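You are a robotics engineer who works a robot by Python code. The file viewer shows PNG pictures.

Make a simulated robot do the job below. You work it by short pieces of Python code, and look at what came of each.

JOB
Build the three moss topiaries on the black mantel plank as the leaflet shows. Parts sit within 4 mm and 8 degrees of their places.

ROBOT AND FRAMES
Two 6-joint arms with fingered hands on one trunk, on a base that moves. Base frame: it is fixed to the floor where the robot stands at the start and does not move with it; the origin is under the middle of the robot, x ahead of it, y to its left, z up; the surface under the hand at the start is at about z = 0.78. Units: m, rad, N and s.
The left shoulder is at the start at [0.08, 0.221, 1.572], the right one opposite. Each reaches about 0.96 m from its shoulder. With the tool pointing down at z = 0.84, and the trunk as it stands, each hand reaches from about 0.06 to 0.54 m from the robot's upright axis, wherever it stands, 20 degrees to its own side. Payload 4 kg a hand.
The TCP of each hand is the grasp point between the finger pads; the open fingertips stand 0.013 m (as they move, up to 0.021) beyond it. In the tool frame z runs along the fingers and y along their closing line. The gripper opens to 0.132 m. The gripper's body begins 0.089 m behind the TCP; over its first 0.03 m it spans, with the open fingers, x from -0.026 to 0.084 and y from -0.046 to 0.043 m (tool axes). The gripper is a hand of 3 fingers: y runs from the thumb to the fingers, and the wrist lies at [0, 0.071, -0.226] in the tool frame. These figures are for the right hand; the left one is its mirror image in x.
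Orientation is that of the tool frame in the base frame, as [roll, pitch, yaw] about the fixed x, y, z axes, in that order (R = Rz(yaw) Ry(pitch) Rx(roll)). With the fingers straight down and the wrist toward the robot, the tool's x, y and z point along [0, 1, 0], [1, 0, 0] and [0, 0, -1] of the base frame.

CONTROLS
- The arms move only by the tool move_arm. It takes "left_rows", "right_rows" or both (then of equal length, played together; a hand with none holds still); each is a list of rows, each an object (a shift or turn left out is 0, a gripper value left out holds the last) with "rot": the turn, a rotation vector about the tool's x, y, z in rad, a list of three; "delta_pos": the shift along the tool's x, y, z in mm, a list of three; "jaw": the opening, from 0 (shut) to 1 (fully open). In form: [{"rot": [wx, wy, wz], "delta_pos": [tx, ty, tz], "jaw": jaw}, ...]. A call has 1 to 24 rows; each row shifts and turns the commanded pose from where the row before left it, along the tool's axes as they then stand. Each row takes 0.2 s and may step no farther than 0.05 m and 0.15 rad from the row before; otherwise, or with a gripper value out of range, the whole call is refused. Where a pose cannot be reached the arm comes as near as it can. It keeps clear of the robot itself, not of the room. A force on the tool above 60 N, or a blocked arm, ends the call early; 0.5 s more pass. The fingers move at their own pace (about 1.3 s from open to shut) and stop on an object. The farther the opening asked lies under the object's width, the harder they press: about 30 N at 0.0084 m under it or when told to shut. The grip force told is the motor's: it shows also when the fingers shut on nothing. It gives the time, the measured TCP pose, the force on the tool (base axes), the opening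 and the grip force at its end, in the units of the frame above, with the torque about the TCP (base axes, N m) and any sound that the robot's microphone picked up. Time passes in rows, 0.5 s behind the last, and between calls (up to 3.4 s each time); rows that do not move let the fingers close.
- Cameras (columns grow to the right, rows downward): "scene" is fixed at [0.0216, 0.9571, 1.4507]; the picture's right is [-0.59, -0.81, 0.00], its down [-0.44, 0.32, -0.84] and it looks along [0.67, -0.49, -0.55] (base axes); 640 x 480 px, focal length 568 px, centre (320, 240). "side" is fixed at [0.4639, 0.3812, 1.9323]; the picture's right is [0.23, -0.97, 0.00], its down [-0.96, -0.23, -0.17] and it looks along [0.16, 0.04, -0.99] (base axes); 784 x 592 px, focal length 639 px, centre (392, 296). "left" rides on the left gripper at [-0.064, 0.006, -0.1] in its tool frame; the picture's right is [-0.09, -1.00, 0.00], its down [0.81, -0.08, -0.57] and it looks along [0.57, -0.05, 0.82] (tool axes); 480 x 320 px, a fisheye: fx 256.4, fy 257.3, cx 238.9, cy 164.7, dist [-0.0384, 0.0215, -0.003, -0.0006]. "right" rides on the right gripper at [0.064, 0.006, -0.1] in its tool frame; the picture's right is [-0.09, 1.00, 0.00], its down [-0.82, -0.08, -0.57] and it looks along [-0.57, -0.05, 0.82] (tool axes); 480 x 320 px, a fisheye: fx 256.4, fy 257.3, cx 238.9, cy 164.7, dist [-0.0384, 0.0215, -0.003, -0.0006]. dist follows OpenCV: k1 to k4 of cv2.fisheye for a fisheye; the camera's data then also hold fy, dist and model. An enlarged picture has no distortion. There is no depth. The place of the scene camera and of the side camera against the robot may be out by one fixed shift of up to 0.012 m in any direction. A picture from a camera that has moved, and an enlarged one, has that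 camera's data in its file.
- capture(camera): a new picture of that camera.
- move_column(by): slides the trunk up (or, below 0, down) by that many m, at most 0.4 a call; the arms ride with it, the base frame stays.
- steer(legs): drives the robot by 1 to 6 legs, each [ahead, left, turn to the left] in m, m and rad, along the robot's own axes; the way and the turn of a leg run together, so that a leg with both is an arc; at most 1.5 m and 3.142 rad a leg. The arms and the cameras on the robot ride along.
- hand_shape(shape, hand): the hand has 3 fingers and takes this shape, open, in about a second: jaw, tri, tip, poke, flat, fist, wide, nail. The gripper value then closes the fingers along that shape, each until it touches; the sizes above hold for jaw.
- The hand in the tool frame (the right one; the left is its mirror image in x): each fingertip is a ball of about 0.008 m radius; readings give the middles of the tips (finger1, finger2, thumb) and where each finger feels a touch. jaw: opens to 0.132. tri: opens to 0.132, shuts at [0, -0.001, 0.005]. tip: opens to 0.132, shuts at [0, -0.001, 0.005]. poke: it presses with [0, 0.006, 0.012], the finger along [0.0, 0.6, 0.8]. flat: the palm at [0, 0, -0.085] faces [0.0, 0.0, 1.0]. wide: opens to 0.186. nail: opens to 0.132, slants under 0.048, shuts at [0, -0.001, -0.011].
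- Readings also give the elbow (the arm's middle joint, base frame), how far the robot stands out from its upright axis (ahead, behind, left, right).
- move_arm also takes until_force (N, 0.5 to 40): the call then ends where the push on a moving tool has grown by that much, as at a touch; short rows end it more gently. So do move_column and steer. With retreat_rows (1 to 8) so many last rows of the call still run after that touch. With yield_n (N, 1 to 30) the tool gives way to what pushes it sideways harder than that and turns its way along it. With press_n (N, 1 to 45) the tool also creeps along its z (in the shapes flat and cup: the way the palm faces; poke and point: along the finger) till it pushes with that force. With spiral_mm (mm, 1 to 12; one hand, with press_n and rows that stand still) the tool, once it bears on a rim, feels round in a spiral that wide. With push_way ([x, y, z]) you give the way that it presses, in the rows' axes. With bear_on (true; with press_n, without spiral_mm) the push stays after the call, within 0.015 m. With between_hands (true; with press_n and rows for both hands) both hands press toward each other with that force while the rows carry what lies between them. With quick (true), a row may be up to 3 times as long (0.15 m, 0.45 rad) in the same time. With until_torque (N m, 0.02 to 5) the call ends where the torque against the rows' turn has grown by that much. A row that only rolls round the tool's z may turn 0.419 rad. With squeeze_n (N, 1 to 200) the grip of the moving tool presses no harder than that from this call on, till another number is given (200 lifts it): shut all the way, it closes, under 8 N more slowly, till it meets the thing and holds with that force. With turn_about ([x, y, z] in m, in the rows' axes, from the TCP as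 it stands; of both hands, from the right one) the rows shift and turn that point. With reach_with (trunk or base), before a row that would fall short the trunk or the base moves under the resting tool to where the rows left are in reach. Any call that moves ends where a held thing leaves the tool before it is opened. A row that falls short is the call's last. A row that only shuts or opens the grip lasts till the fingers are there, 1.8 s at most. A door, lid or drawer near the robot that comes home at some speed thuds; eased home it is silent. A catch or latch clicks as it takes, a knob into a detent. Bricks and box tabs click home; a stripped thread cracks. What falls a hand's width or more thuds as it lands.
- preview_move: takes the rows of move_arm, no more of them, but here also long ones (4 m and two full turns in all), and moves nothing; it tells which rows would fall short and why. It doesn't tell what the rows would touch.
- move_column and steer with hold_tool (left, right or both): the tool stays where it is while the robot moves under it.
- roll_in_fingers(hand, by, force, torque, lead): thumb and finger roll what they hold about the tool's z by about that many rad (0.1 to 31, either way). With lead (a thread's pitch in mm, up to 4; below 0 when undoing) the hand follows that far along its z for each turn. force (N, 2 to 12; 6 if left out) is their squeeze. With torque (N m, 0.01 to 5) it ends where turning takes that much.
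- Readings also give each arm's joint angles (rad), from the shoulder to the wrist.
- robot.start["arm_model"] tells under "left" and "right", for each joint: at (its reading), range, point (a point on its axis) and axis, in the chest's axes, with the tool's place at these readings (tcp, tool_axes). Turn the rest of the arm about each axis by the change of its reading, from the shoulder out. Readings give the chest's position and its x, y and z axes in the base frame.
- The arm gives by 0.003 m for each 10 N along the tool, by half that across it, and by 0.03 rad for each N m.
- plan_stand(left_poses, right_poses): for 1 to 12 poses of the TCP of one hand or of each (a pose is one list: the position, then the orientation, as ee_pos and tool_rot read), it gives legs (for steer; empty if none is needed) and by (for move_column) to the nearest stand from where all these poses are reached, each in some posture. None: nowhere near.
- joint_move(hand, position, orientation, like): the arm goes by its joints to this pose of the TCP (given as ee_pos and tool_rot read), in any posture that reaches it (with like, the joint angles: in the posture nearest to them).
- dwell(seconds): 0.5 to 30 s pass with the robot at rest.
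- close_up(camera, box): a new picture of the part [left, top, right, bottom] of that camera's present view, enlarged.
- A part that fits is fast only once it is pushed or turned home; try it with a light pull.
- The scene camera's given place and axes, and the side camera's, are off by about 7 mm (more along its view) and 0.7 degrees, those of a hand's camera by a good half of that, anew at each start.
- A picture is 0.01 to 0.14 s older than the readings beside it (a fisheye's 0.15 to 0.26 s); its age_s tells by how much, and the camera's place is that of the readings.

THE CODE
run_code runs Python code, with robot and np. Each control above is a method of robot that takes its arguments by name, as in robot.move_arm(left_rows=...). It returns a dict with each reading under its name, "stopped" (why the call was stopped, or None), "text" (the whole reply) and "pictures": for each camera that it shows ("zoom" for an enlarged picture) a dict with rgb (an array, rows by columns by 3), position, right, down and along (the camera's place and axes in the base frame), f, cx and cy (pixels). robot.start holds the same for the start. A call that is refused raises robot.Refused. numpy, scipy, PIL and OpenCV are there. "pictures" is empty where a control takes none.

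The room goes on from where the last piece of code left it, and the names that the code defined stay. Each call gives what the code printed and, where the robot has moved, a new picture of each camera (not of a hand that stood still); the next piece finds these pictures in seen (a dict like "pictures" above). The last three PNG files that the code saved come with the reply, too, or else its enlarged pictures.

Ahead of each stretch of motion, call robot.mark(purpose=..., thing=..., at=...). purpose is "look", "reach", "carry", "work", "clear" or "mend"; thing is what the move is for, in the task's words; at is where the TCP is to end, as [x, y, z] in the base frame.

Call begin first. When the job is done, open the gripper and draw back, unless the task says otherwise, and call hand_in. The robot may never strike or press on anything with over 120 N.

Request:
begin()

```text
The code runs in /workdir/runs/start0.
clock: 0.0
left_ee_pos: [0.7289, 0.2231, 1.0406]
left_tool_rot: [2.642, 0.001, 1.57]
left_ft_force: [-0.6, 0.0, 0.9]
left_torque: [-0.03, 0.0, -0.02]
left_grip_width: 0.1318
left_grip_force: 0.1
left_shape: jaw
left_fingertips: [[-0.0118, 0.0739, 0.0054], [0.0116, 0.0734, 0.0045], [0.0008, -0.0751, 0.0038]]
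left_joint angles: [0.0, 0.641, 0.0, 0.988, 0.0, -1.824, 0.0]
left_elbow: [0.3316, 0.2224, 1.2904]
right_ee_pos: [0.5661, 0.0429, 0.9956]
right_tool_rot: [-3.14, 0.002, 1.571]
right_ft_force: [1.0, 0.1, -0.5]
right_torque: [-0.01, 0.01, 0.0]
right_grip_width: 0.1321
right_grip_force: 0.1
right_shape: jaw
right_fingertips: [[0.0124, 0.0742, 0.0052], [-0.0126, 0.0737, 0.005], [-0.0004, -0.0749, 0.0037]]
right_joint angles: [-0.443, 0.744, 0.0, 0.651, 0.311, -2.021, 0.489]
right_elbow: [0.3326, -0.1031, 1.3184]
trunk travel left (down, up): [-0.824, 0.016]
robot x, y, heading: [0.0031, -0.0003, -0.001]
stands out: [0.807, 0.29, 0.294, 0.315]
chest position: [0.0058, 0.0011, 1.5713]
chest axes: [[1.0, 0.0, -0.0035], [0.0, 1.0, -0.0008], [0.0035, 0.0008, 1.0]]
at 0 s; pictures: scene, right, left, side
```

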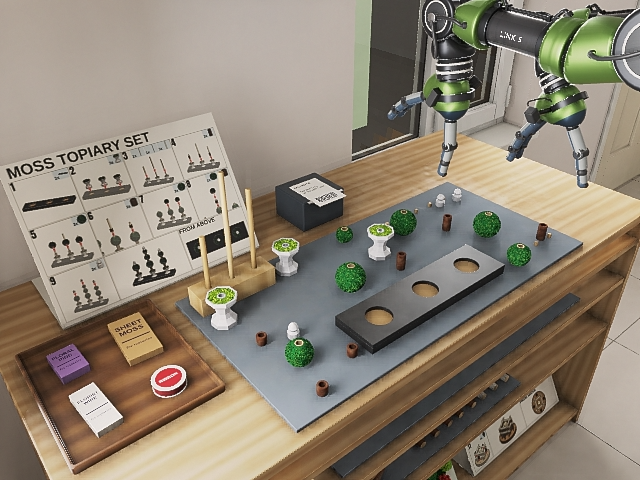

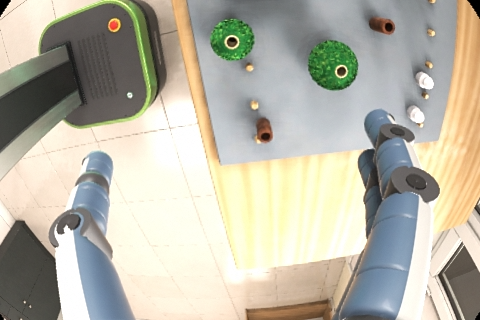

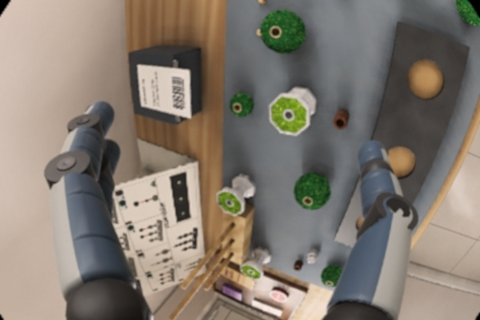

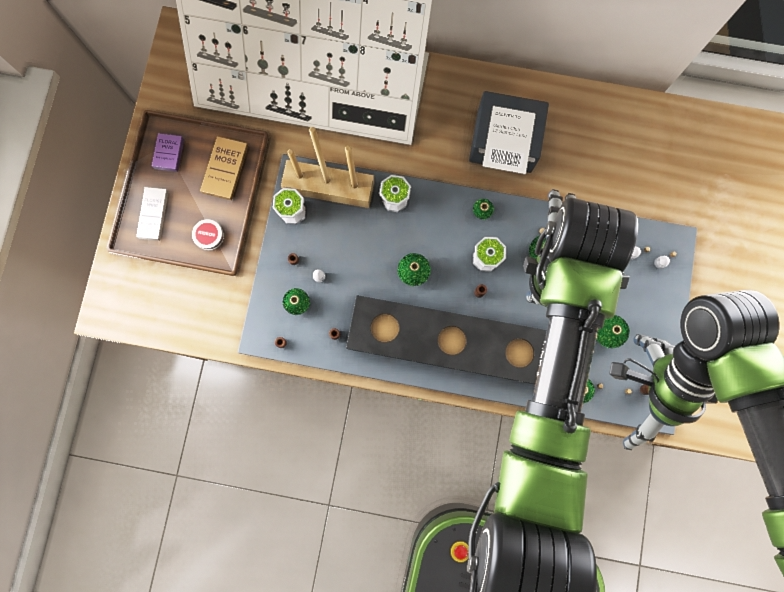

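```python
from PIL import Image
import os
print(os.getcwd())
print(robot.start.keys())
print(robot.start['arm_model'])
def save(r,name,cam='zoom'):
    p=r['pictures'][cam]
    Image.fromarray(np.asarray(p['rgb']).astype(np.uint8)).save(name)
    return p
r=robot.close_up(camera='scene',box=[0,105,270,335]); save(r,'a.png'); print(r['text']); print({k:v for k,v in r['pictures']['zoom'].items() if k!='rgb'}, r['pictures']['zoom']['rgb'].shape)
r=robot.close_up(camera='side',box=[170,0,440,150]); save(r,'b.png')
```

```text
/workdir/runs/start0
dict_keys(['stopped', 'text', 'clock', 'left_ee_pos', 'left_tool_rot', 'left_ft_force', 'left_torque', 'left_grip_width', 'left_grip_force', 'left_shape', 'left_fingertips', 'left_joint angles', 'left_elbow', 'right_ee_pos', 'right_tool_rot', 'right_ft_force', 'right_torque', 'right_grip_width', 'right_grip_force', 'right_shape', 'right_fingertips', 'right_joint angles', 'right_elbow', 'trunk travel left (down, up)', 'robot x, y, heading', 'stands out', 'chest position', 'chest axes', 'pictures', 'arm_model'])
{'left': {'at': [0.0, 0.64036, 0.0, 0.98768, -0.00017, -1.82387, -0.00035], 'range': [[-1.8675, 1.8675], [-1.15192, 2.16421], [0.0, 0.0], [0.03491, 2.56563], [-2.86234, 2.86234], [-2.00713, 2.00713], [-3.00197, 3.00197]], 'point': [[0.0741, 0.2196, 0.1042], [0.0744, 0.2196, 0.0006], [0.142, 0.2197, -0.0894], [0.3299, 0.2198, -0.2765], [0.4414, 0.2199, -0.3078], [0.6736, 0.2199, -0.2936], [0.6602, 0.2199, -0.3623]], 'axis': [[-0.0035, -0.0008, 1.0], [0.0, -1.0, -0.0008], [0.0, 0.0, 0.0], [0.0, -1.0, -0.0008], [-0.9981, 0.0001, -0.0608], [0.0, -1.0, -0.0009], [0.191, -0.0008, 0.9816]], 'slides': [False, False, False, False, False, False, False], 'tcp': [0.7211, 0.22, -0.5252], 'tool_axes': [[0.0003, 1.0, 0.0008], [0.8747, -0.0007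, 0.4846], [0.4846, 0.0005, -0.8747]]}, 'right': {'at': [-0.44419, 0.74438, 0.0, 0.65083, 0.31067, -2.02179, 0.48922], 'range': [[-1.8675, 1.8675], [-1.15192, 2.16421], [0.0, 0.0], [0.03491, 2.56563], [-2.86234, 2.86234], [-2.00713, 2.00713], [-3.00197, 3.00197]], 'point': [[0.0741, -0.2221, 0.1039], [0.0744, -0.222, 0.0002], [0.1435, -0.1892, -0.0822], [0.3299, -0.1007, -0.2489], [0.4214, -0.0572, -0.305], [0.6284, 0.0412, -0.3449], [0.5837, 0.0412, -0.3987]], 'axis': [[0.0035, 0.0008, -1.0], [0.4296, -0.903, 0.0008], [0.0, 0.0, 0.0], [0.4296, -0.903, 0.0008], [0.8897, 0.4232, -0.1713], [0.3619, -0.8825, -0.3004], [-0.6382, 0.0004, -0.7698]], 'slides': [False, False, False, False, False, False, False], 'tcp': [0.559, 0.0414, -0.5709], 'tool_axes': [[-0.0002, 1.0, 0.0006], [1.0, 0.0002, 0.0059], [0.0059, 0.0006, -1.0]]}}
2.09 times; it has an f, cx and cy of its own
{'position': array([0.0216, 0.9571, 1.4507]), 'right': array([-0.5909, -0.8068,  0.    ]), 'down': array([-0.4425,  0.3241, -0.8362]), 'along': array([ 0.6746, -0.4941, -0.5485]), 'f': 1185.9, 'cx': 667.8, 'cy': 281.7, 'age_s': 0.07} (480, 640, 3)
at 0 s; pictures: a.png, b.png
```

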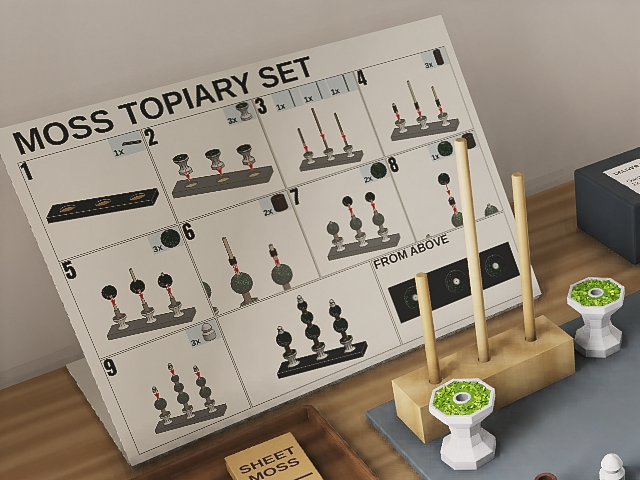

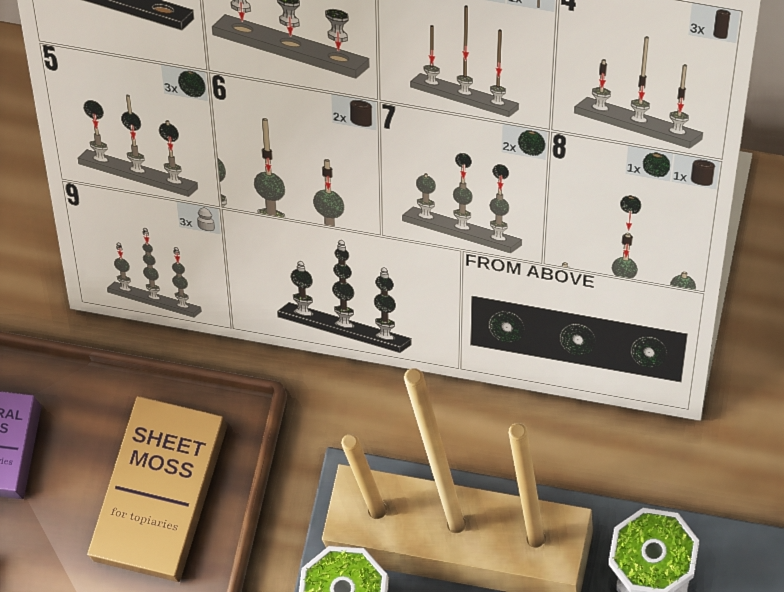

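```python
r=robot.close_up(camera='scene',box=[5,145,125,235]); save(r,'a.png')
r=robot.close_up(camera='scene',box=[105,118,235,215]); save(r,'b.png')
r=robot.close_up(camera='scene',box=[20,195,140,285]); save(r,'c.png')
```

```text
at 0 s; pictures: a.png, b.png, c.png
```

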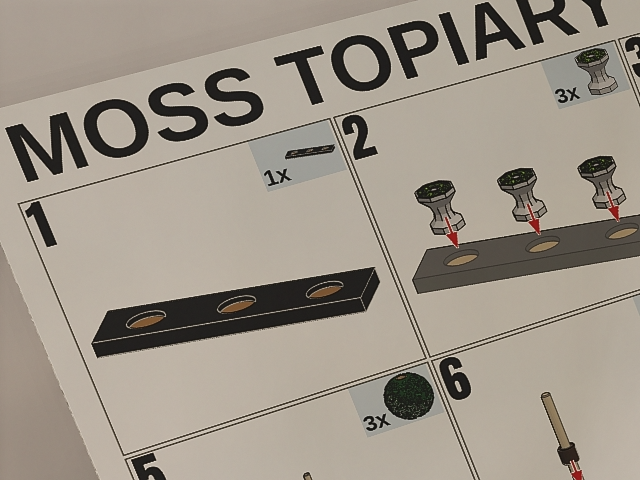

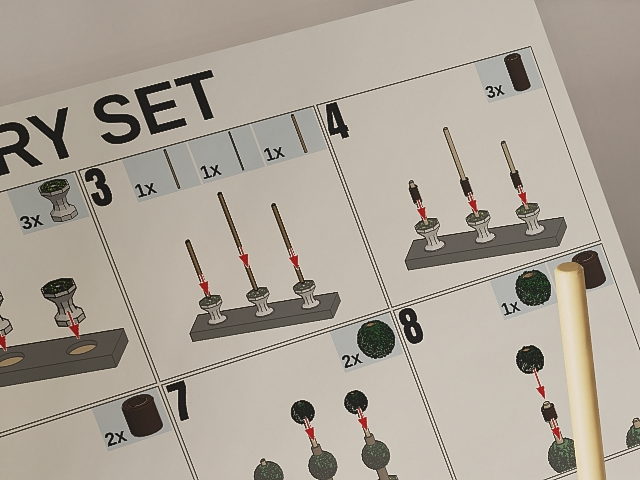

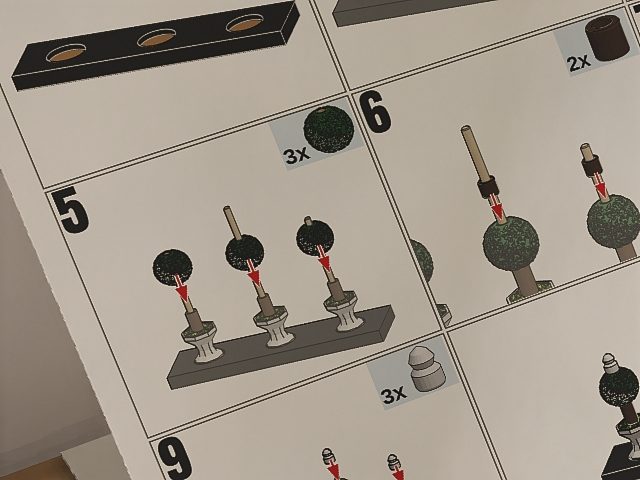

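```python
r=robot.close_up(camera='side',box=[180,10,310,110]); save(r,'a.png')
r=robot.close_up(camera='side',box=[300,0,430,100]); save(r,'b.png')
r=robot.close_up(camera='side',box=[230,50,360,148]); save(r,'c.png')
```

```text
at 0 s; pictures: a.png, b.png, c.png
```

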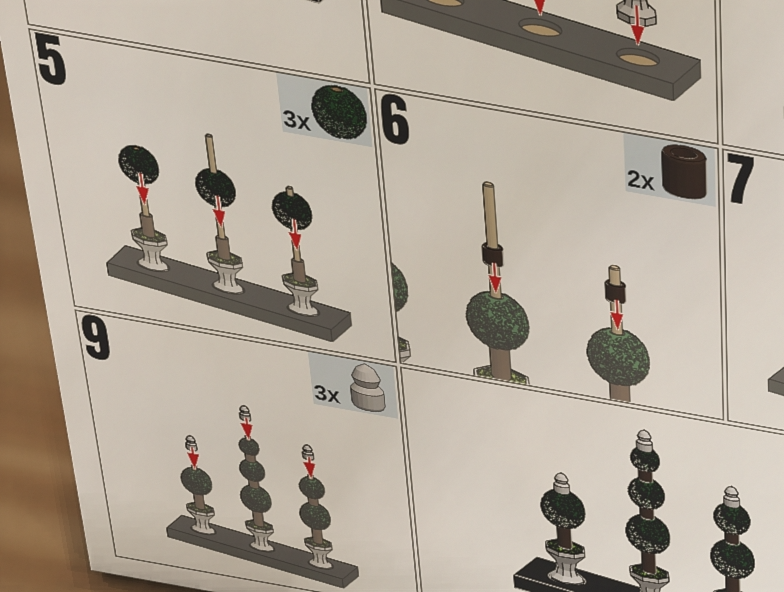

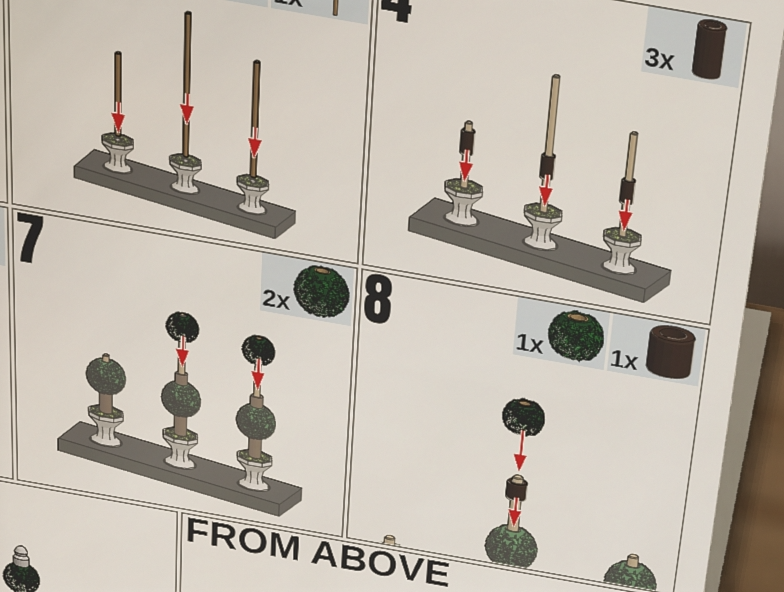

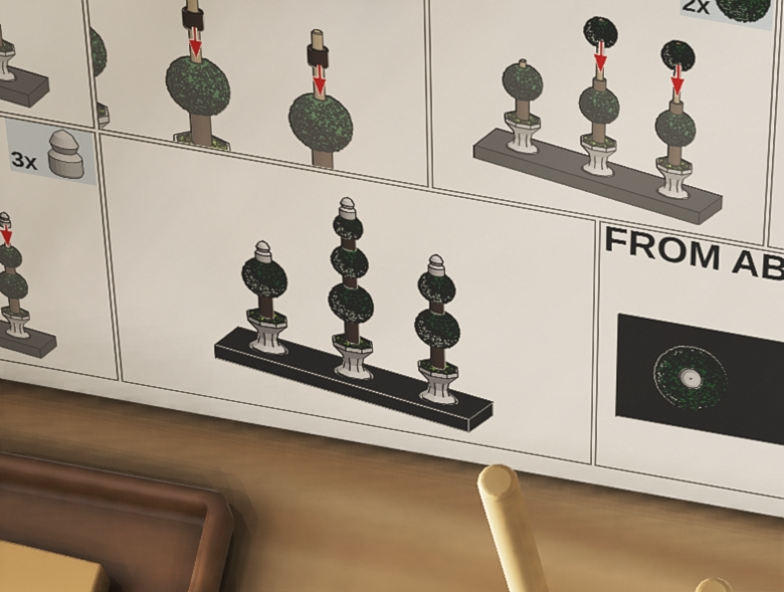

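```python
r=robot.close_up(camera='scene',box=[170,160,400,332]); save(r,'a.png')
r=robot.close_up(camera='scene',box=[230,280,430,430]); save(r,'b.png')
r=robot.close_up(camera='scene',box=[370,160,590,325]); save(r,'c.png')
```

```text
at 0 s; pictures: a.png, b.png, c.png
```

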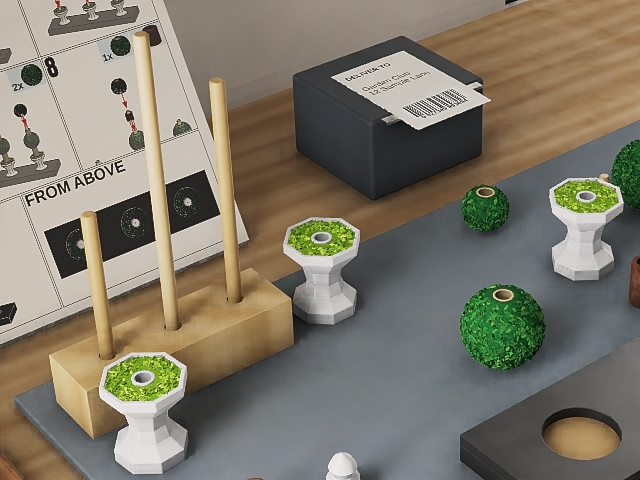

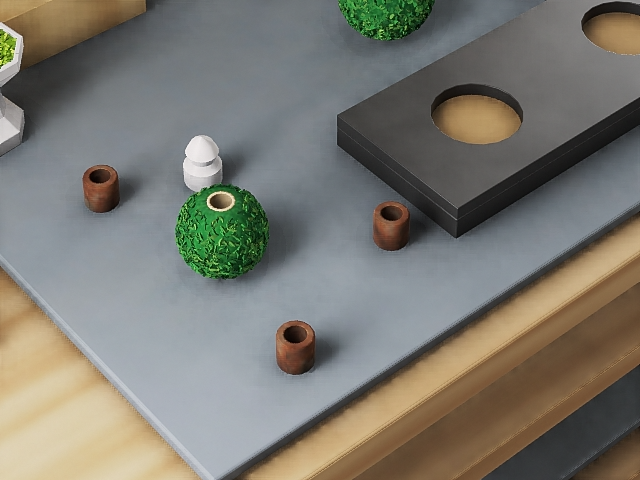

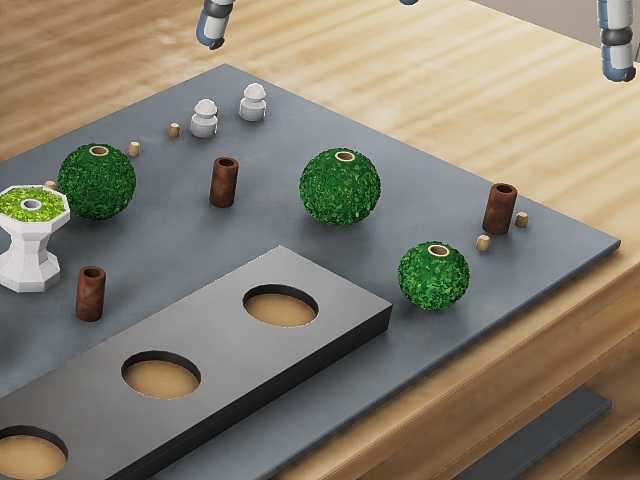

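```python
r=robot.close_up(camera='side',box=[230,115,550,390]); save(r,'a.png')
r=robot.close_up(camera='side',box=[480,170,760,440]); save(r,'b.png')
r=robot.close_up(camera='right',box=[180,0,470,190]); save(r,'c.png')
```

```text
at 0 s; pictures: a.png, b.png, c.png
```

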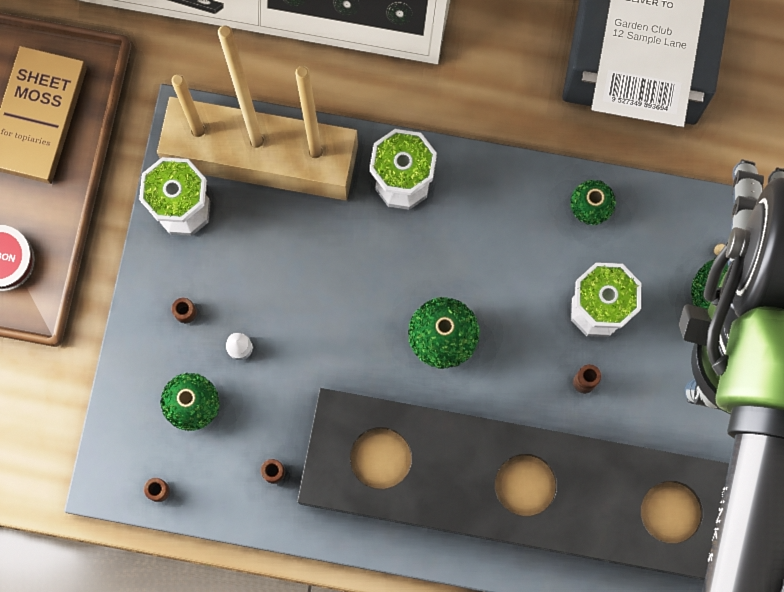

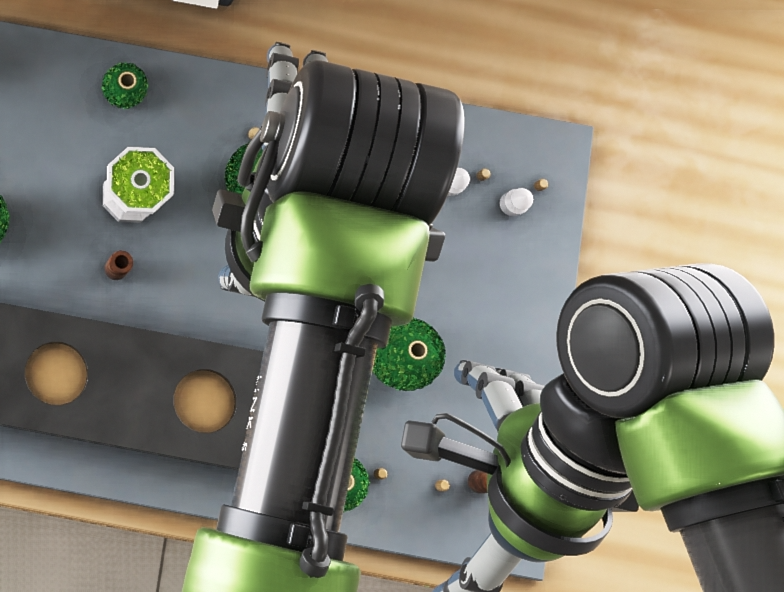

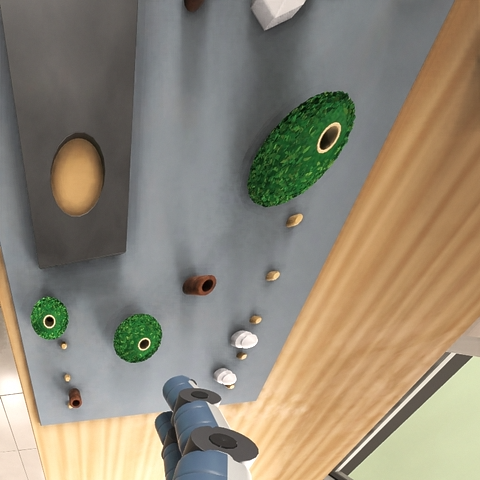

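```python
import cv2, pickle, json
from scipy.spatial.transform import Rotation as Rot
from scipy.optimize import least_squares
np.set_printoptions(precision=4,suppress=True,linewidth=160)
P={}
def zoom(cam,box,name=None):
    r=robot.close_up(camera=cam,box=[int(b) for b in box]); p=r['pictures']['zoom']; p['cam']=cam
    if name:
        P[name]=p
    return p
def show(p,name='a.png'):
    im=p['rgb'] if isinstance(p,dict) else p
    Image.fromarray(np.asarray(im).astype(np.uint8)).save(name)
def camR(p): return np.array([p['right'],p['down'],p['along']],float)
def ray(p,uv):
    x=(uv[0]-p['cx'])/p['f']; y=(uv[1]-p['cy'])/p.get('fy',p['f'])
    if p.get('dist') is not None:
        k=p['dist']; td=np.hypot(x,y); t=td
        for _ in range(20): t=td/(1+k[0]*t**2+k[1]*t**4+k[2]*t**6+k[3]*t**8)
        d=np.array([np.sin(t)*x/max(td,1e-9),np.sin(t)*y/max(td,1e-9),np.cos(t)])
    else: d=np.array([x,y,1.]); d/=np.linalg.norm(d)
    return np.array(p['position'],float),camR(p).T@d
def proj(p,X):
    q=camR(p)@(np.asarray(X,float)-p['position'])
    if p.get('dist') is not None:
        k=p['dist']; rr=np.hypot(q[0],q[1]); t=np.arctan2(rr,q[2]); td=t*(1+k[0]*t**2+k[1]*t**4+k[2]*t**6+k[3]*t**8)
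        x,y=q[0]/rr*td,q[1]/rr*td
    else: x,y=q[0]/q[2],q[1]/q[2]
    return np.array([p['cx']+p['f']*x,p['cy']+p.get('fy',p['f'])*y])
def onz(p,uv,z):
    o,d=ray(p,uv); return o+d*(z-o[2])/d[2]
def tri(rs):
    A=np.zeros((3,3));b=np.zeros(3)
    for o,d in rs:
        M=np.eye(3)-np.outer(d,d)/(d@d);A+=M;b+=M@o
    X=np.linalg.solve(A,b); return X,[np.linalg.norm(np.cross(X-o,d)) for o,d in rs]
S0=robot.start['pictures']
for k,p in S0.items(): print(k,{a:b for a,b in p.items() if a!='rgb'})
pts={'urnA':((221,296),(287,203)),'urnB':((285,245),(394,188)),'urnC':((380,229),(489,251)),
'hole1':((378,316),(385,328)),'hole2':((425,289),(452,340)),'hole3':((466,265),(519,353)),
'dS':((201,237),(289,151)),'dL':((221,172),(312,128)),'dM':((248,189),(348,148)),
'bigA':((351,265),(414,266)),'medA':((299,343),(296,299)),'small':((344,228),(484,207)),'bigC':((488,213),(619,330)),
'slvA':((261,334),(293,258)),'slvB':((322,384),(280,342)),'slvC':((352,346),(334,333)),'slvL1':((401,254),(481,289)),
'matFL':((297,431),(240,353)),'matBR':((447,182),(696,228)),'matBL':((176,302),(281,154))}
for k,(a,b) in pts.items():
    print(k,*tri([ray(S0['scene'],a),ray(S0['side'],b)]))
show(zoom('scene',[330,195,436,275],'t1'),'a.png')
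show(zoom('scene',[410,170,516,250],'t2'),'b.png')
show(zoom('scene',[470,205,576,285],'t3'),'c.png')
```

```text
scene {'position': array([0.0216, 0.9571, 1.4507]), 'right': array([-0.5909, -0.8068,  0.    ]), 'down': array([-0.4425,  0.3241, -0.8362]), 'along': array([ 0.6746, -0.4941, -0.5485]), 'f': 568.3, 'cx': 320.0, 'cy': 240.0, 'age_s': 0.07}
right {'position': array([0.5733, 0.1078, 1.0961]), 'right': array([ 0.9958, -0.0915, -0.0001]), 'down': array([-0.0747, -0.8136,  0.5767]), 'along': array([-0.0529, -0.5743, -0.8169]), 'f': 256.4, 'cx': 238.9, 'cy': 164.7, 'fy': 257.3, 'dist': array([-0.0384,  0.0215, -0.003 , -0.0006]), 'model': 'fisheye', 'age_s': 0.228}
left {'position': array([0.6855, 0.157 , 1.1301]), 'right': array([-0.8744, -0.0912, -0.4765]), 'down': array([-0.3405,  0.8151,  0.4688]), 'along': array([ 0.3457,  0.5721, -0.7438]), 'f': 256.4, 'cx': 238.9, 'cy': 164.7, 'fy': 257.3, 'dist': array([-0.0384,  0.0215, -0.003 , -0.0006]), 'model': 'fisheye', 'age_s': 0.214}
side {'position': array([0.4639, 0.3812, 1.9323]), 'right': array([ 0.2283, -0.9736,  0.    ]), 'down': array([-0.9598, -0.2251, -0.1676]), 'along': array([ 0.1632,  0.0383, -0.9859]), 'f': 639.1, 'cx': 392.0, 'cy': 296.0, 'age_s': 0.079}
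urnA [0.7642 0.6409 0.8204] [np.float64(0.009343095141822435), np.float64(0.009343304453041512)]
urnB [0.836  0.4594 0.8183] [np.float64(0.00976311758870789), np.float64(0.009763283468711767)]
urnC [0.7606 0.2699 0.8226] [np.float64(0.007267107777858571), np.float64(0.007267162306867744)]
hole1 [0.5893 0.4206 0.7818] [np.float64(0.006392763525617698), np.float64(0.006392827510756345)]
hole2 [0.5953 0.2979 0.7819] [np.float64(0.006707560090606125), np.float64(0.0067075932207116)]
hole3 [0.6005 0.1765 0.7829] [np.float64(0.00573948791271659), np.float64(0.005739484618035422)]
dS [0.8274 0.638  0.9111] [np.float64(0.010303930186138502), np.float64(0.010304178548317517)]
dL [0.8309 0.585  1.0209] [np.float64(0.010300030513429816), np.float64(0.010300273132866687)]
dM [0.8326 0.534  0.9706] [np.float64(0.009136368970555999), np.float64(0.009136562473120351)]
bigA [0.7044 0.3933 0.8161] [np.float64(0.00811912733608589), np.float64(0.008119227591356673)]
medA [0.6005 0.5855 0.8013] [np.float64(0.008251278493343926), np.float64(0.008251414495380294)]
small [0.8505 0.2928 0.7883] [np.float64(0.006889725091217806), np.float64(0.00688979086539868)]
bigC [0.6789 0.0192 0.8113] [np.float64(0.003377359282354159), np.float64(0.003377337202990904)]
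slvA [0.6761 0.6138 0.7805] [np.float64(0.008474222149652032), np.float64(0.008474385830384972)]
slvB [0.5204 0.5975 0.7831] [np.float64(0.007977881147641983), np.float64(0.007977988094690861)]
slvC [0.5583 0.5071 0.7825] [np.float64(0.007884779399891184), np.float64(0.007884875130548695)]
slvL1 [0.6962 0.2672 0.794 ] [np.float64(0.006899571078745098), np.float64(0.006899613902460171)]
matFL [0.4857 0.6682 0.7601] [np.float64(0.007657098177414837), np.float64(0.00765720028211373)]
matBR [ 0.9167 -0.1121  0.7488] [np.float64(0.005354231807072277), np.float64(0.005354182893424468)]
matBL [0.8716 0.6893 0.7602] [np.float64(0.011886105588278335), np.float64(0.011886388129855778)]
at 0 s; pictures: a.png, b.png, c.png
```

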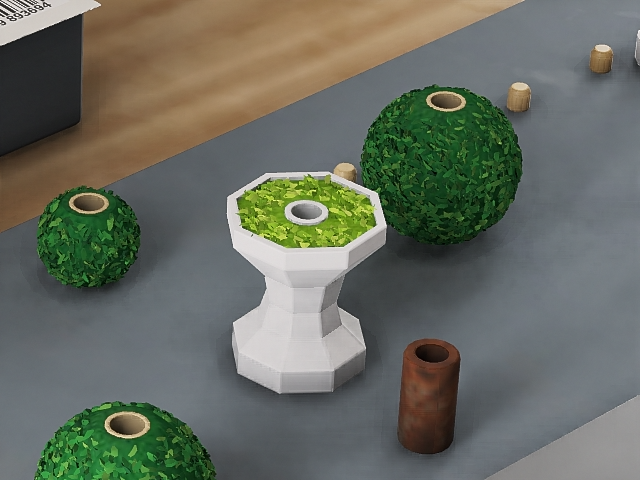

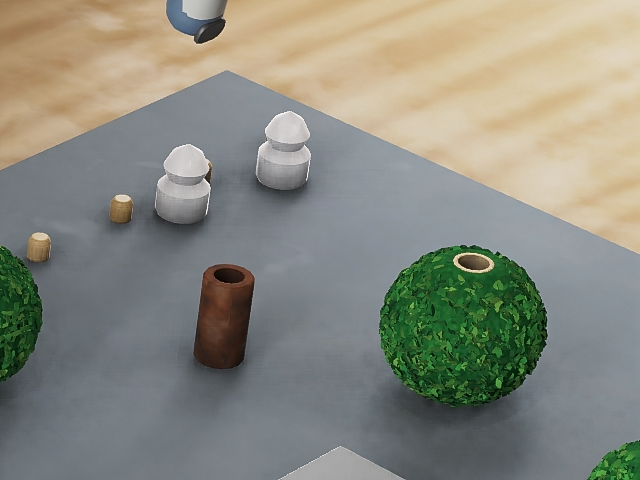

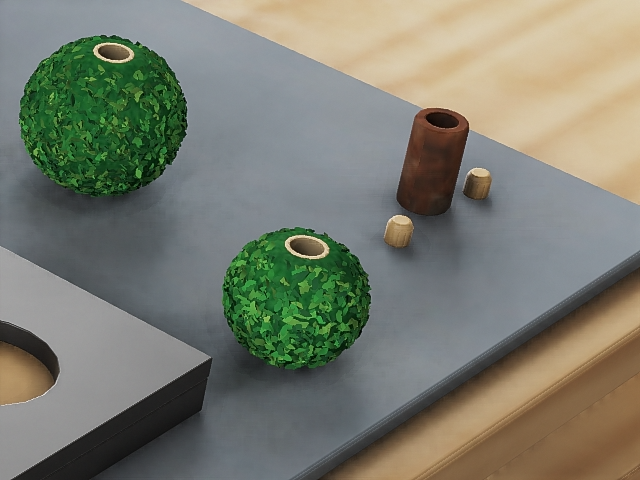

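```python
def info(p): print({a:b for a,b in p.items() if a!='rgb'},p['rgb'].shape)
p=zoom('right',[200,10,300,110],'t1');info(p);show(p,'a.png')
p=zoom('left',[220,60,340,160],'t2');info(p);show(p,'b.png')
p=zoom('scene',[375,0,640,200],'t3');info(p);show(p,'c.png')
```

```text
{'position': array([0.5733, 0.1078, 1.0961]), 'right': array([ 0.9958, -0.0915, -0.0001]), 'down': array([-0.0747, -0.8136,  0.5767]), 'along': array([-0.0529, -0.5743, -0.8169]), 'f': 963.9, 'cx': 188.8, 'cy': 688.5, 'age_s': 0.228, 'cam': 'right'} (480, 480, 3)
{'position': array([0.6855, 0.157 , 1.1301]), 'right': array([-0.8744, -0.0912, -0.4765]), 'down': array([-0.3405,  0.8151,  0.4688]), 'along': array([ 0.3457,  0.5721, -0.7438]), 'f': 910.2, 'cx': 71.6, 'cy': 458.9, 'age_s': 0.214, 'cam': 'left'} (480, 480, 3)
{'position': array([0.0216, 0.9571, 1.4507]), 'right': array([-0.5909, -0.8068,  0.    ]), 'down': array([-0.4425,  0.3241, -0.8362]), 'along': array([ 0.6746, -0.4941, -0.5485]), 'f': 1363.8, 'cx': -128.0, 'cy': 576.0, 'age_s': 0.07, 'cam': 'scene'} (480, 640, 3)
at 0 s; pictures: a.png, b.png, c.png
```

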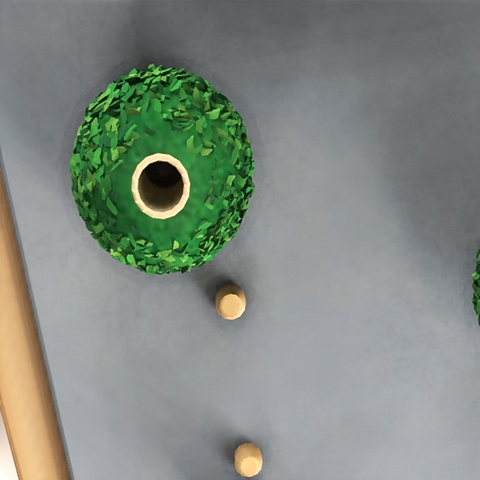

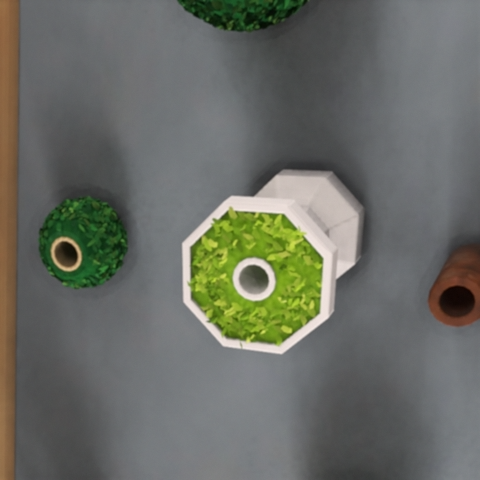

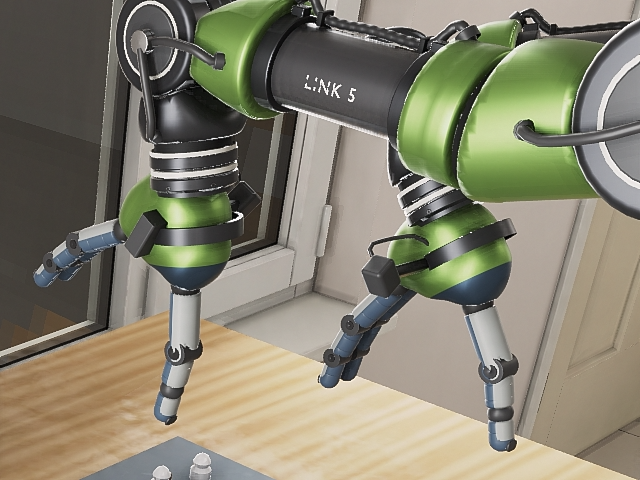

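```python
for k in S0: S0[k]['cam']=k
def Rrpy(r): return Rot.from_euler('xyz',r).as_matrix()
CAL={c:np.zeros(6) for c in ['scene','side','left','right']}
def cor(p,cal=None):
    e=(cal or CAL)[p['cam']]; R=camR(p)
    u,s,vt=np.linalg.svd(R); R=u@vt
    q={k:v for k,v in p.items()}
    q['position']=np.asarray(p['position'])+R.T@e[:3]
    R2=Rot.from_rotvec(e[3:]).as_matrix().T@R
    q['right'],q['down'],q['along']=R2
    return q
def meta(p): return {k:v for k,v in p.items() if k!='rgb'}
OBS=[]   # (pic meta, uv, name or fixed point, sigma px)
def obs(p,uv,f,sig): OBS.append((meta(p),np.array(uv,float),f,sig))
def tips(r,h):
    R=Rrpy(r[h+'_tool_rot']); return [np.array(r[h+'_ee_pos'])+R@np.array(t) for t in r[h+'_fingertips']]
FEAT={}
GROUPS=[]
def ba(O=None,verbose=True,groups=None):
    global CAL
    O=OBS if O is None else O
    groups=GROUPS if groups is None else groups
    names=sorted({o[2] for o in O if isinstance(o[2],str)})
    names=[n for n in names if sum(1 for o in O if isinstance(o[2],str) and o[2]==n)>=2]
    O=[o for o in O if not isinstance(o[2],str) or o[2] in names]
    X0=[FEAT[n] if n in FEAT else tri([ray(cor(o[0]),o[1]) for o in O if isinstance(o[2],str) and o[2]==n])[0] for n in names]
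    cams=list(CAL); idx={n:i for i,n in enumerate(names)}
    x0=np.concatenate([np.concatenate([CAL[c] for c in cams]),np.ravel(X0)])
    Rs=[]
    for o in O:
        u,s,vt=np.linalg.svd(camR(o[0])); Rs.append(u@vt)
    Rs=np.array(Rs); Ps=np.array([o[0]['position'] for o in O]); ci=np.array([cams.index(o[0]['cam']) for o in O])
    fi=np.array([idx[o[2]] if isinstance(o[2],str) else -1 for o in O]); FX=np.array([np.zeros(3) if isinstance(o[2],str) else o[2] for o in O])
    D=np.array([Rs[i]@ray(dict(o[0],right=Rs[i][0],down=Rs[i][1],along=Rs[i][2]),o[1])[1] for i,o in enumerate(O)])
    E1=np.cross([0,1,0],D);E1/=np.linalg.norm(E1,axis=1)[:,None];E2=np.cross(D,E1)
    sg=np.array([o[3] for o in O])
    def res(x,raw=False):
        e=x[:24].reshape(4,6); X=x[24:].reshape(-1,3)
        W=np.where((fi>=0)[:,None],X[np.maximum(fi,0)],FX)
        q=np.einsum('nij,nj->ni',Rs,W-Ps)-e[ci,:3]
        Re=Rot.from_rotvec(e[:,3:]).as_matrix()
        q=np.einsum('nji,nj->ni',Re[ci],q)
        r=np.stack([(q*E1).sum(1),(q*E2).sum(1)],1)
        if raw: return r
        out=[(r/sg[:,None]).ravel()]
        for i,c in enumerate(cams):
            s=(0.009,0.009) if c in('scene','side') else (0.003,0.005)
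            out+= [e[i,:3]/s[0],e[i,3:]/s[1]]
        for g,s in groups:
            z=np.array([X[idx[n],2] for n in g if n in idx])
            if len(z)>1: out.append((z-z.mean())/s)
        return np.concatenate(out)
    s=least_squares(res,x0,loss='soft_l1',f_scale=2.0,x_scale=0.001)
    x=s.x
    for i,c in enumerate(cams): CAL[c]=x[6*i:6*i+6].copy()
    for n in names: FEAT[n]=x[24+3*idx[n]:27+3*idx[n]].copy()
    r=res(x,True)*1000
    cov=np.linalg.inv(s.jac.T@s.jac); sd=np.sqrt(np.diag(cov))
    if verbose:
        for i,c in enumerate(cams): print(c,CAL[c][:3]*1000,np.degrees(CAL[c][3:]),'sd',np.round(sd[6*i:6*i+3]*1000,1),np.round(np.degrees(sd[6*i+3:6*i+6]),2))
        if verbose is True:
            for n in names: print(n,FEAT[n],'sd',np.round(sd[24+3*idx[n]:27+3*idx[n]]*1000,1),' '.join('%s(%.1f,%.1f)'%(o[0]['cam'][:2],*r[i]) for i,o in enumerate(O) if isinstance(o[2],str) and o[2]==n))
            for i,o in enumerate(O):
                if not isinstance(o[2],str): print('fix',o[0]['cam'],o[2],np.round(r[i],1))
        print('rms',np.sqrt((r**2).mean()))
# sigma is now in metres
pts.update({'bigB':((404,211),None),'slvL2':((447,216),None),'slvL3':((543,225),None),'medB':((521,246),None),'finA':((293,324),(318,275)),'finB':((441,195),None),'finC':((458,189),(663,261)),'matFR':((583,243),(673,435))})
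for k,(a,b) in pts.items():
    obs(S0['scene'],a,k,0.002)
    if b: obs(S0['side'],b,k,0.002)
for k,a in {'medB':(232,42),'bigC':(341,72),'slvL2':(388,28),'slvL3':(265,137),'finB':(430,83),'finC':(421,116),'matFR':(220,165),'matBR':(439,140)}.items(): obs(S0['right'],a,k,0.002)
for k,a in {'bigB':(275,32),'small':(237,106),'urnC':(288,115),'slvL1':(340,123),'bigA':(307,200),'urnB':(228,201),'urnA':(251,271),'hole3':(427,77)}.items(): obs(S0['left'],a,k,0.002)
ba()
for h in ['left','right']:
    for c in S0:
        print(h,c,[np.round(proj(cor(S0[c]),t),1) for t in tips(robot.start,h)])
```

```text
scene [-7.1858 -4.3918 -5.7471] [ 0.7818 -0.153   0.0289] sd [6.  7.3 7.7] [0.36 0.27 0.32]
side [-0.3729 -0.9529 10.2126] [-0.1034  0.0382 -0.2172] sd [6.5 6.4 6.7] [0.33 0.32 0.25]
left [ 0.5248  1.6867 -0.8345] [-0.0955  0.0022  0.0354] sd [2.5 2.7 2.6] [0.27 0.26 0.25]
right [0.9651 0.7685 1.7066] [ 0.0117 -0.0607 -0.005 ] sd [2.5 2.6 2.8] [0.27 0.26 0.25]
bigA [0.704  0.3979 0.8392] sd [3.1 3.3 4.4] sc(-0.7,-0.2) si(0.3,0.1) le(0.6,-0.0)
bigB [0.7898 0.1808 0.8447] sd [3.8 3.1 5.2] sc(-0.5,-0.3) le(0.6,-0.2)
bigC [0.6762 0.0361 0.8424] sd [3.2 3.4 5.2] sc(1.3,0.3) si(-1.7,-0.7) ri(0.6,1.1)
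dL [0.8264 0.5871 1.0398] sd [4.4 4.3 4.7] sc(-0.3,-0.1) si(0.2,0.2)
dM [0.828  0.5369 0.9913] sd [4.3 4.  4.7] sc(0.4,0.1) si(-0.3,-0.3)
dS [0.8236 0.639  0.9309] sd [4.4 4.5 5.1] sc(-0.2,-0.1) si(0.1,0.1)
finA [0.6557 0.5614 0.8097] sd [3.7 4.1 5.5] sc(0.9,0.2) si(-0.5,-0.8)
finB [0.8264 0.0225 0.8184] sd [5.2 4.2 5.7] sc(0.0,0.0) ri(0.1,0.0)
finC [ 0.8179 -0.0261  0.8229] sd [4.2 3.9 5.5] sc(-0.2,0.2) si(-0.2,0.2) ri(0.2,0.4)
hole1 [0.5919 0.4236 0.8025] sd [3.3 3.6 5.3] sc(0.6,0.1) si(-0.3,-0.5)
hole2 [0.5974 0.3036 0.8051] sd [3.2 3.4 5.3] sc(-0.5,-0.1) si(0.2,0.5)
hole3 [0.6028 0.1845 0.8074] sd [2.8 2.9 4.8] sc(-0.4,0.3) si(1.0,-0.1) le(0.1,0.7)
matBL [0.8668 0.6894 0.7831] sd [4.9 5.  6.2] sc(-1.3,-0.4) si(0.8,1.1)
matBR [ 0.9048 -0.0868  0.79  ] sd [5.1 4.6 6.2] sc(0.4,-1.1) si(-0.1,-1.0) ri(-1.4,-0.8)
matFL [0.4906 0.667  0.7741] sd [3.8 4.8 6. ] sc(0.2,0.1) si(-0.1,-0.2)
matFR [ 0.5266 -0.1068  0.7886] sd [3.  4.4 5.6] sc(-0.4,-0.2) si(0.3,0.8) ri(0.3,-0.3)
medA [0.603  0.5859 0.8189] sd [3.6 4.2 5.5] sc(-0.1,-0.0) si(0.0,0.1)
medB [0.563  0.0708 0.83  ] sd [3.  3.4 4.9] sc(-0.7,-0.1) ri(-0.5,0.5)
slvA [0.6767 0.6141 0.7998] sd [3.9 4.4 5.6] sc(0.4,0.1) si(-0.2,-0.3)
slvB [0.5246 0.5972 0.7988] sd [3.6 4.3 5.6] sc(-0.3,-0.1) si(0.2,0.3)
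slvC [0.5618 0.5082 0.8007] sd [3.4 3.9 5.5] sc(-0.5,-0.1) si(0.3,0.5)
slvL1 [0.6945 0.2758 0.8214] sd [3.  2.9 4.7] sc(-0.3,-0.6) si(-0.8,0.3) le(0.2,-0.8)
slvL2 [0.7448 0.0887 0.8209] sd [3.9 3.4 5.1] sc(0.3,0.3) ri(0.5,-0.0)
slvL3 [ 0.5919 -0.0461  0.824 ] sd [3.2 4.7 5.7] sc(0.5,-0.1) ri(0.4,-0.4)
small [0.8445 0.3011 0.8165] sd [3.8 3.  5. ] sc(1.4,0.7) si(-0.2,-0.8) le(-0.6,0.4)
urnA [0.7625 0.6413 0.8402] sd [3.6 4.5 4.6] sc(0.3,0.2) si(-0.0,-0.3) le(-0.1,0.1)
urnB [0.8316 0.4635 0.8425] sd [3.7 3.6 4.5] sc(-0.6,0.1) si(0.6,0.6) le(-0.2,0.2)
urnC [0.7575 0.2779 0.8489] sd [3.2 2.9 4.6] sc(0.1,0.3) si(0.4,0.2) le(-0.4,0.3)
rms 0.5110801906722098
left scene [array([398.9, 112.9]), array([390.3, 115.3]), array([439.9, 170.8])]
left right [array([615.2, -42.1]), array([603.6, -71.4]), array([ 413.1, -179.7])]
left left [array([ 93.7, 119.8]), array([101.6, 158.7]), array([370.6, 163.4])]
left side [array([566.2, 197.8]), array([549.7, 194.4]), array([527.9, 295.1])]
right scene [array([508.4, 158.2]), array([516.6, 155.1]), array([580.4, 183.2])]
right right [array([380.8, 116.2]), array([372. , 158.2]), array([ 99.5, 162. ])]
right left [array([ 465.8, -102.7]), array([ 463.2, -132.3]), array([624.5,  17. ])]
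right side [array([636. , 338.8]), array([652.9, 343. ]), array([627.6, 442.4])]
at 0 s; pictures: none, as the robot has not moved
```

```python
from scipy.ndimage import map_coordinates, gaussian_filter
from scipy.optimize import minimize
def projN(p,X):
    q=(np.asarray(X,float)-p['position'])@camR(p).T
    if p.get('dist') is not None:
        k=p['dist']; rr=np.hypot(q[...,0],q[...,1]); t=np.arctan2(rr,q[...,2]); td=t*(1+k[0]*t**2+k[1]*t**4+k[2]*t**6+k[3]*t**8)
        x,y=q[...,0]/rr*td,q[...,1]/rr*td
    else: x,y=q[...,0]/q[...,2],q[...,1]/q[...,2]
    return np.stack([p['cx']+p['f']*x,p['cy']+p.get('fy',p['f'])*y],-1)
SZ={'scene':(640,480),'side':(784,592),'left':(480,320),'right':(480,320)}
def zoom_at(cam,base,X,half=0.03):
    b=cor(dict(base,cam=cam)); uv=proj(b,X); d=np.linalg.norm(np.asarray(X)-b['position']); W,H=SZ[cam]
    h=max(half/d*b['f'],{'scene':40,'side':49,'left':24,'right':24}[cam]); w=h*(W/H if cam in('scene','side') else 1)
    u=np.clip(uv[0],w,W-w); v=np.clip(uv[1],h,H-h)
    return zoom(cam,[round(u-w),round(v-h),round(u+w),round(v+h)])
def circ(X,r,n=72,a0=0,a1=2*np.pi,ax=None):
    a=np.linspace(a0,a1,n,endpoint=False); 
    C=np.stack([np.cos(a),np.sin(a),0*a],1)*r
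    if ax is not None:
        ax=np.asarray(ax)/np.linalg.norm(ax); v=np.cross([0,0,1],ax); s=np.linalg.norm(v)
        if s>1e-9: C=C@Rot.from_rotvec(v/s*np.arctan2(s,ax[2])).as_matrix().T
    return np.asarray(X)+C
PIX=0.5  # array index = pixel coord - PIX
def samp(im,uv): return map_coordinates(im,[uv[...,1]-PIX,uv[...,0]-PIX],order=1,mode='nearest')
def fitring(p,X,r,sign=1,search=0.003,rr=0.12,chan=None,a0=0,a1=2*np.pi,w=0.0004):
    # horizontal circle; sign +1: brighter inside
    q=cor(p); rgb=p['rgb'].astype(float)
    im=rgb@np.array(chan if chan is not None else [0.4,0.2,0.4]); im=gaussian_filter(im,0.7)
    X=np.asarray(X,float); U=circ([0,0,0],1,60,a0,a1)
    def sc(v,w=w):
        c=X+[v[0],v[1],0]
        d=sign*(samp(im,projN(q,c+U*(v[2]-w)))-samp(im,projN(q,c+U*(v[2]+w))))
        return -np.mean(np.sign(d)*np.sqrt(np.abs(d)+4)-2*np.sign(d))
    g=np.arange(-search,search+1e-9,0.0004); best=min(((sc((a,b,c)),a,b,c) for a in g for b in g for c in r*np.array([1-rr,1,1+rr])))
    v0=np.array(best[1:]); s=minimize(lambda v:sc(v/1000),v0*1000,method='Nelder-Mead',options=dict(xatol=0.005,fatol=1e-4,initial_simplex=v0*1000+np.vstack([np.zeros(3),np.eye(3)*0.2])))
    v=s.x/1000; c=X+[v[0],v[1],0]
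    return c,v[2],-s.fun,proj(q,c)
def tile(p,X,half,curves=(),size=160,dots=()):
    q=cor(p); uv=proj(q,X); d=(np.asarray(X)-q['position'])@q['along']; h=half/d*q['f']; s=size/(2*h)
    M=np.array([[s,0,size/2-0.5-s*(uv[0]-PIX)],[0,s,size/2-0.5-s*(uv[1]-PIX)]])
    t=cv2.warpAffine(np.ascontiguousarray(p['rgb']).astype(np.uint8),M,(size,size),flags=cv2.INTER_CUBIC)
    for C in curves:
        for a in (projN(q,C)-uv)*s+size/2-0.5: 
            i,j=int(round(a[1])),int(round(a[0]))
            if 0<=i<size and 0<=j<size: t[i,j]=(255,0,255)
    for C in dots:
        a=(proj(q,C)-uv)*s+size/2-0.5; cv2.circle(t,(int(round(a[0])),int(round(a[1]))),2,(255,0,0),-1)
    return t
def sheet(ts,labels=None,cols=6):
    s=ts[0].shape[0]; rows=(len(ts)+cols-1)//cols; S=np.zeros((rows*s,cols*s,3),np.uint8)
    for i,t in enumerate(ts):
        t=t.copy()
        if labels: cv2.putText(t,labels[i],(2,11),cv2.FONT_HERSHEY_SIMPLEX,0.4,(255,255,0),1)
        S[i//cols*s:i//cols*s+s,i%cols*s:i%cols*s+s]=t
    return S
vis={}
for o in OBS: vis.setdefault(o[2],[]).append(o[0]['cam'])
vis['bigC']+=[]; vis['hole2']+=[]
Z0={}
ts=[];lb=[];FIT={}
for n in vis:
    if n[:3] in('big','med','sma'): r,sg,ch=0.0075,1,[0.6,0,0.4]
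    elif n[:3]=='urn': r,sg,ch=0.0075,1,[0,0,1]
    elif n[:3]=='slv': r,sg,ch=0.0057,-1,[1,0,0]
    else: continue
    for c in vis[n]:
        p=zoom_at(c,S0[c],FEAT[n]); Z0[n,c]=p
        X,rf,s,uv=fitring(p,FEAT[n],r,sg,chan=ch); FIT[n,c]=(X,rf,s,uv)
        ts.append(tile(p,X,0.014,[circ(X,rf,40)],dots=[X])); lb.append('%s %s %.1f'%(n,c,rf*2000))
show(sheet(ts,lb,7),'a.png')
```

```text
at 0 s; pictures: a.png
```

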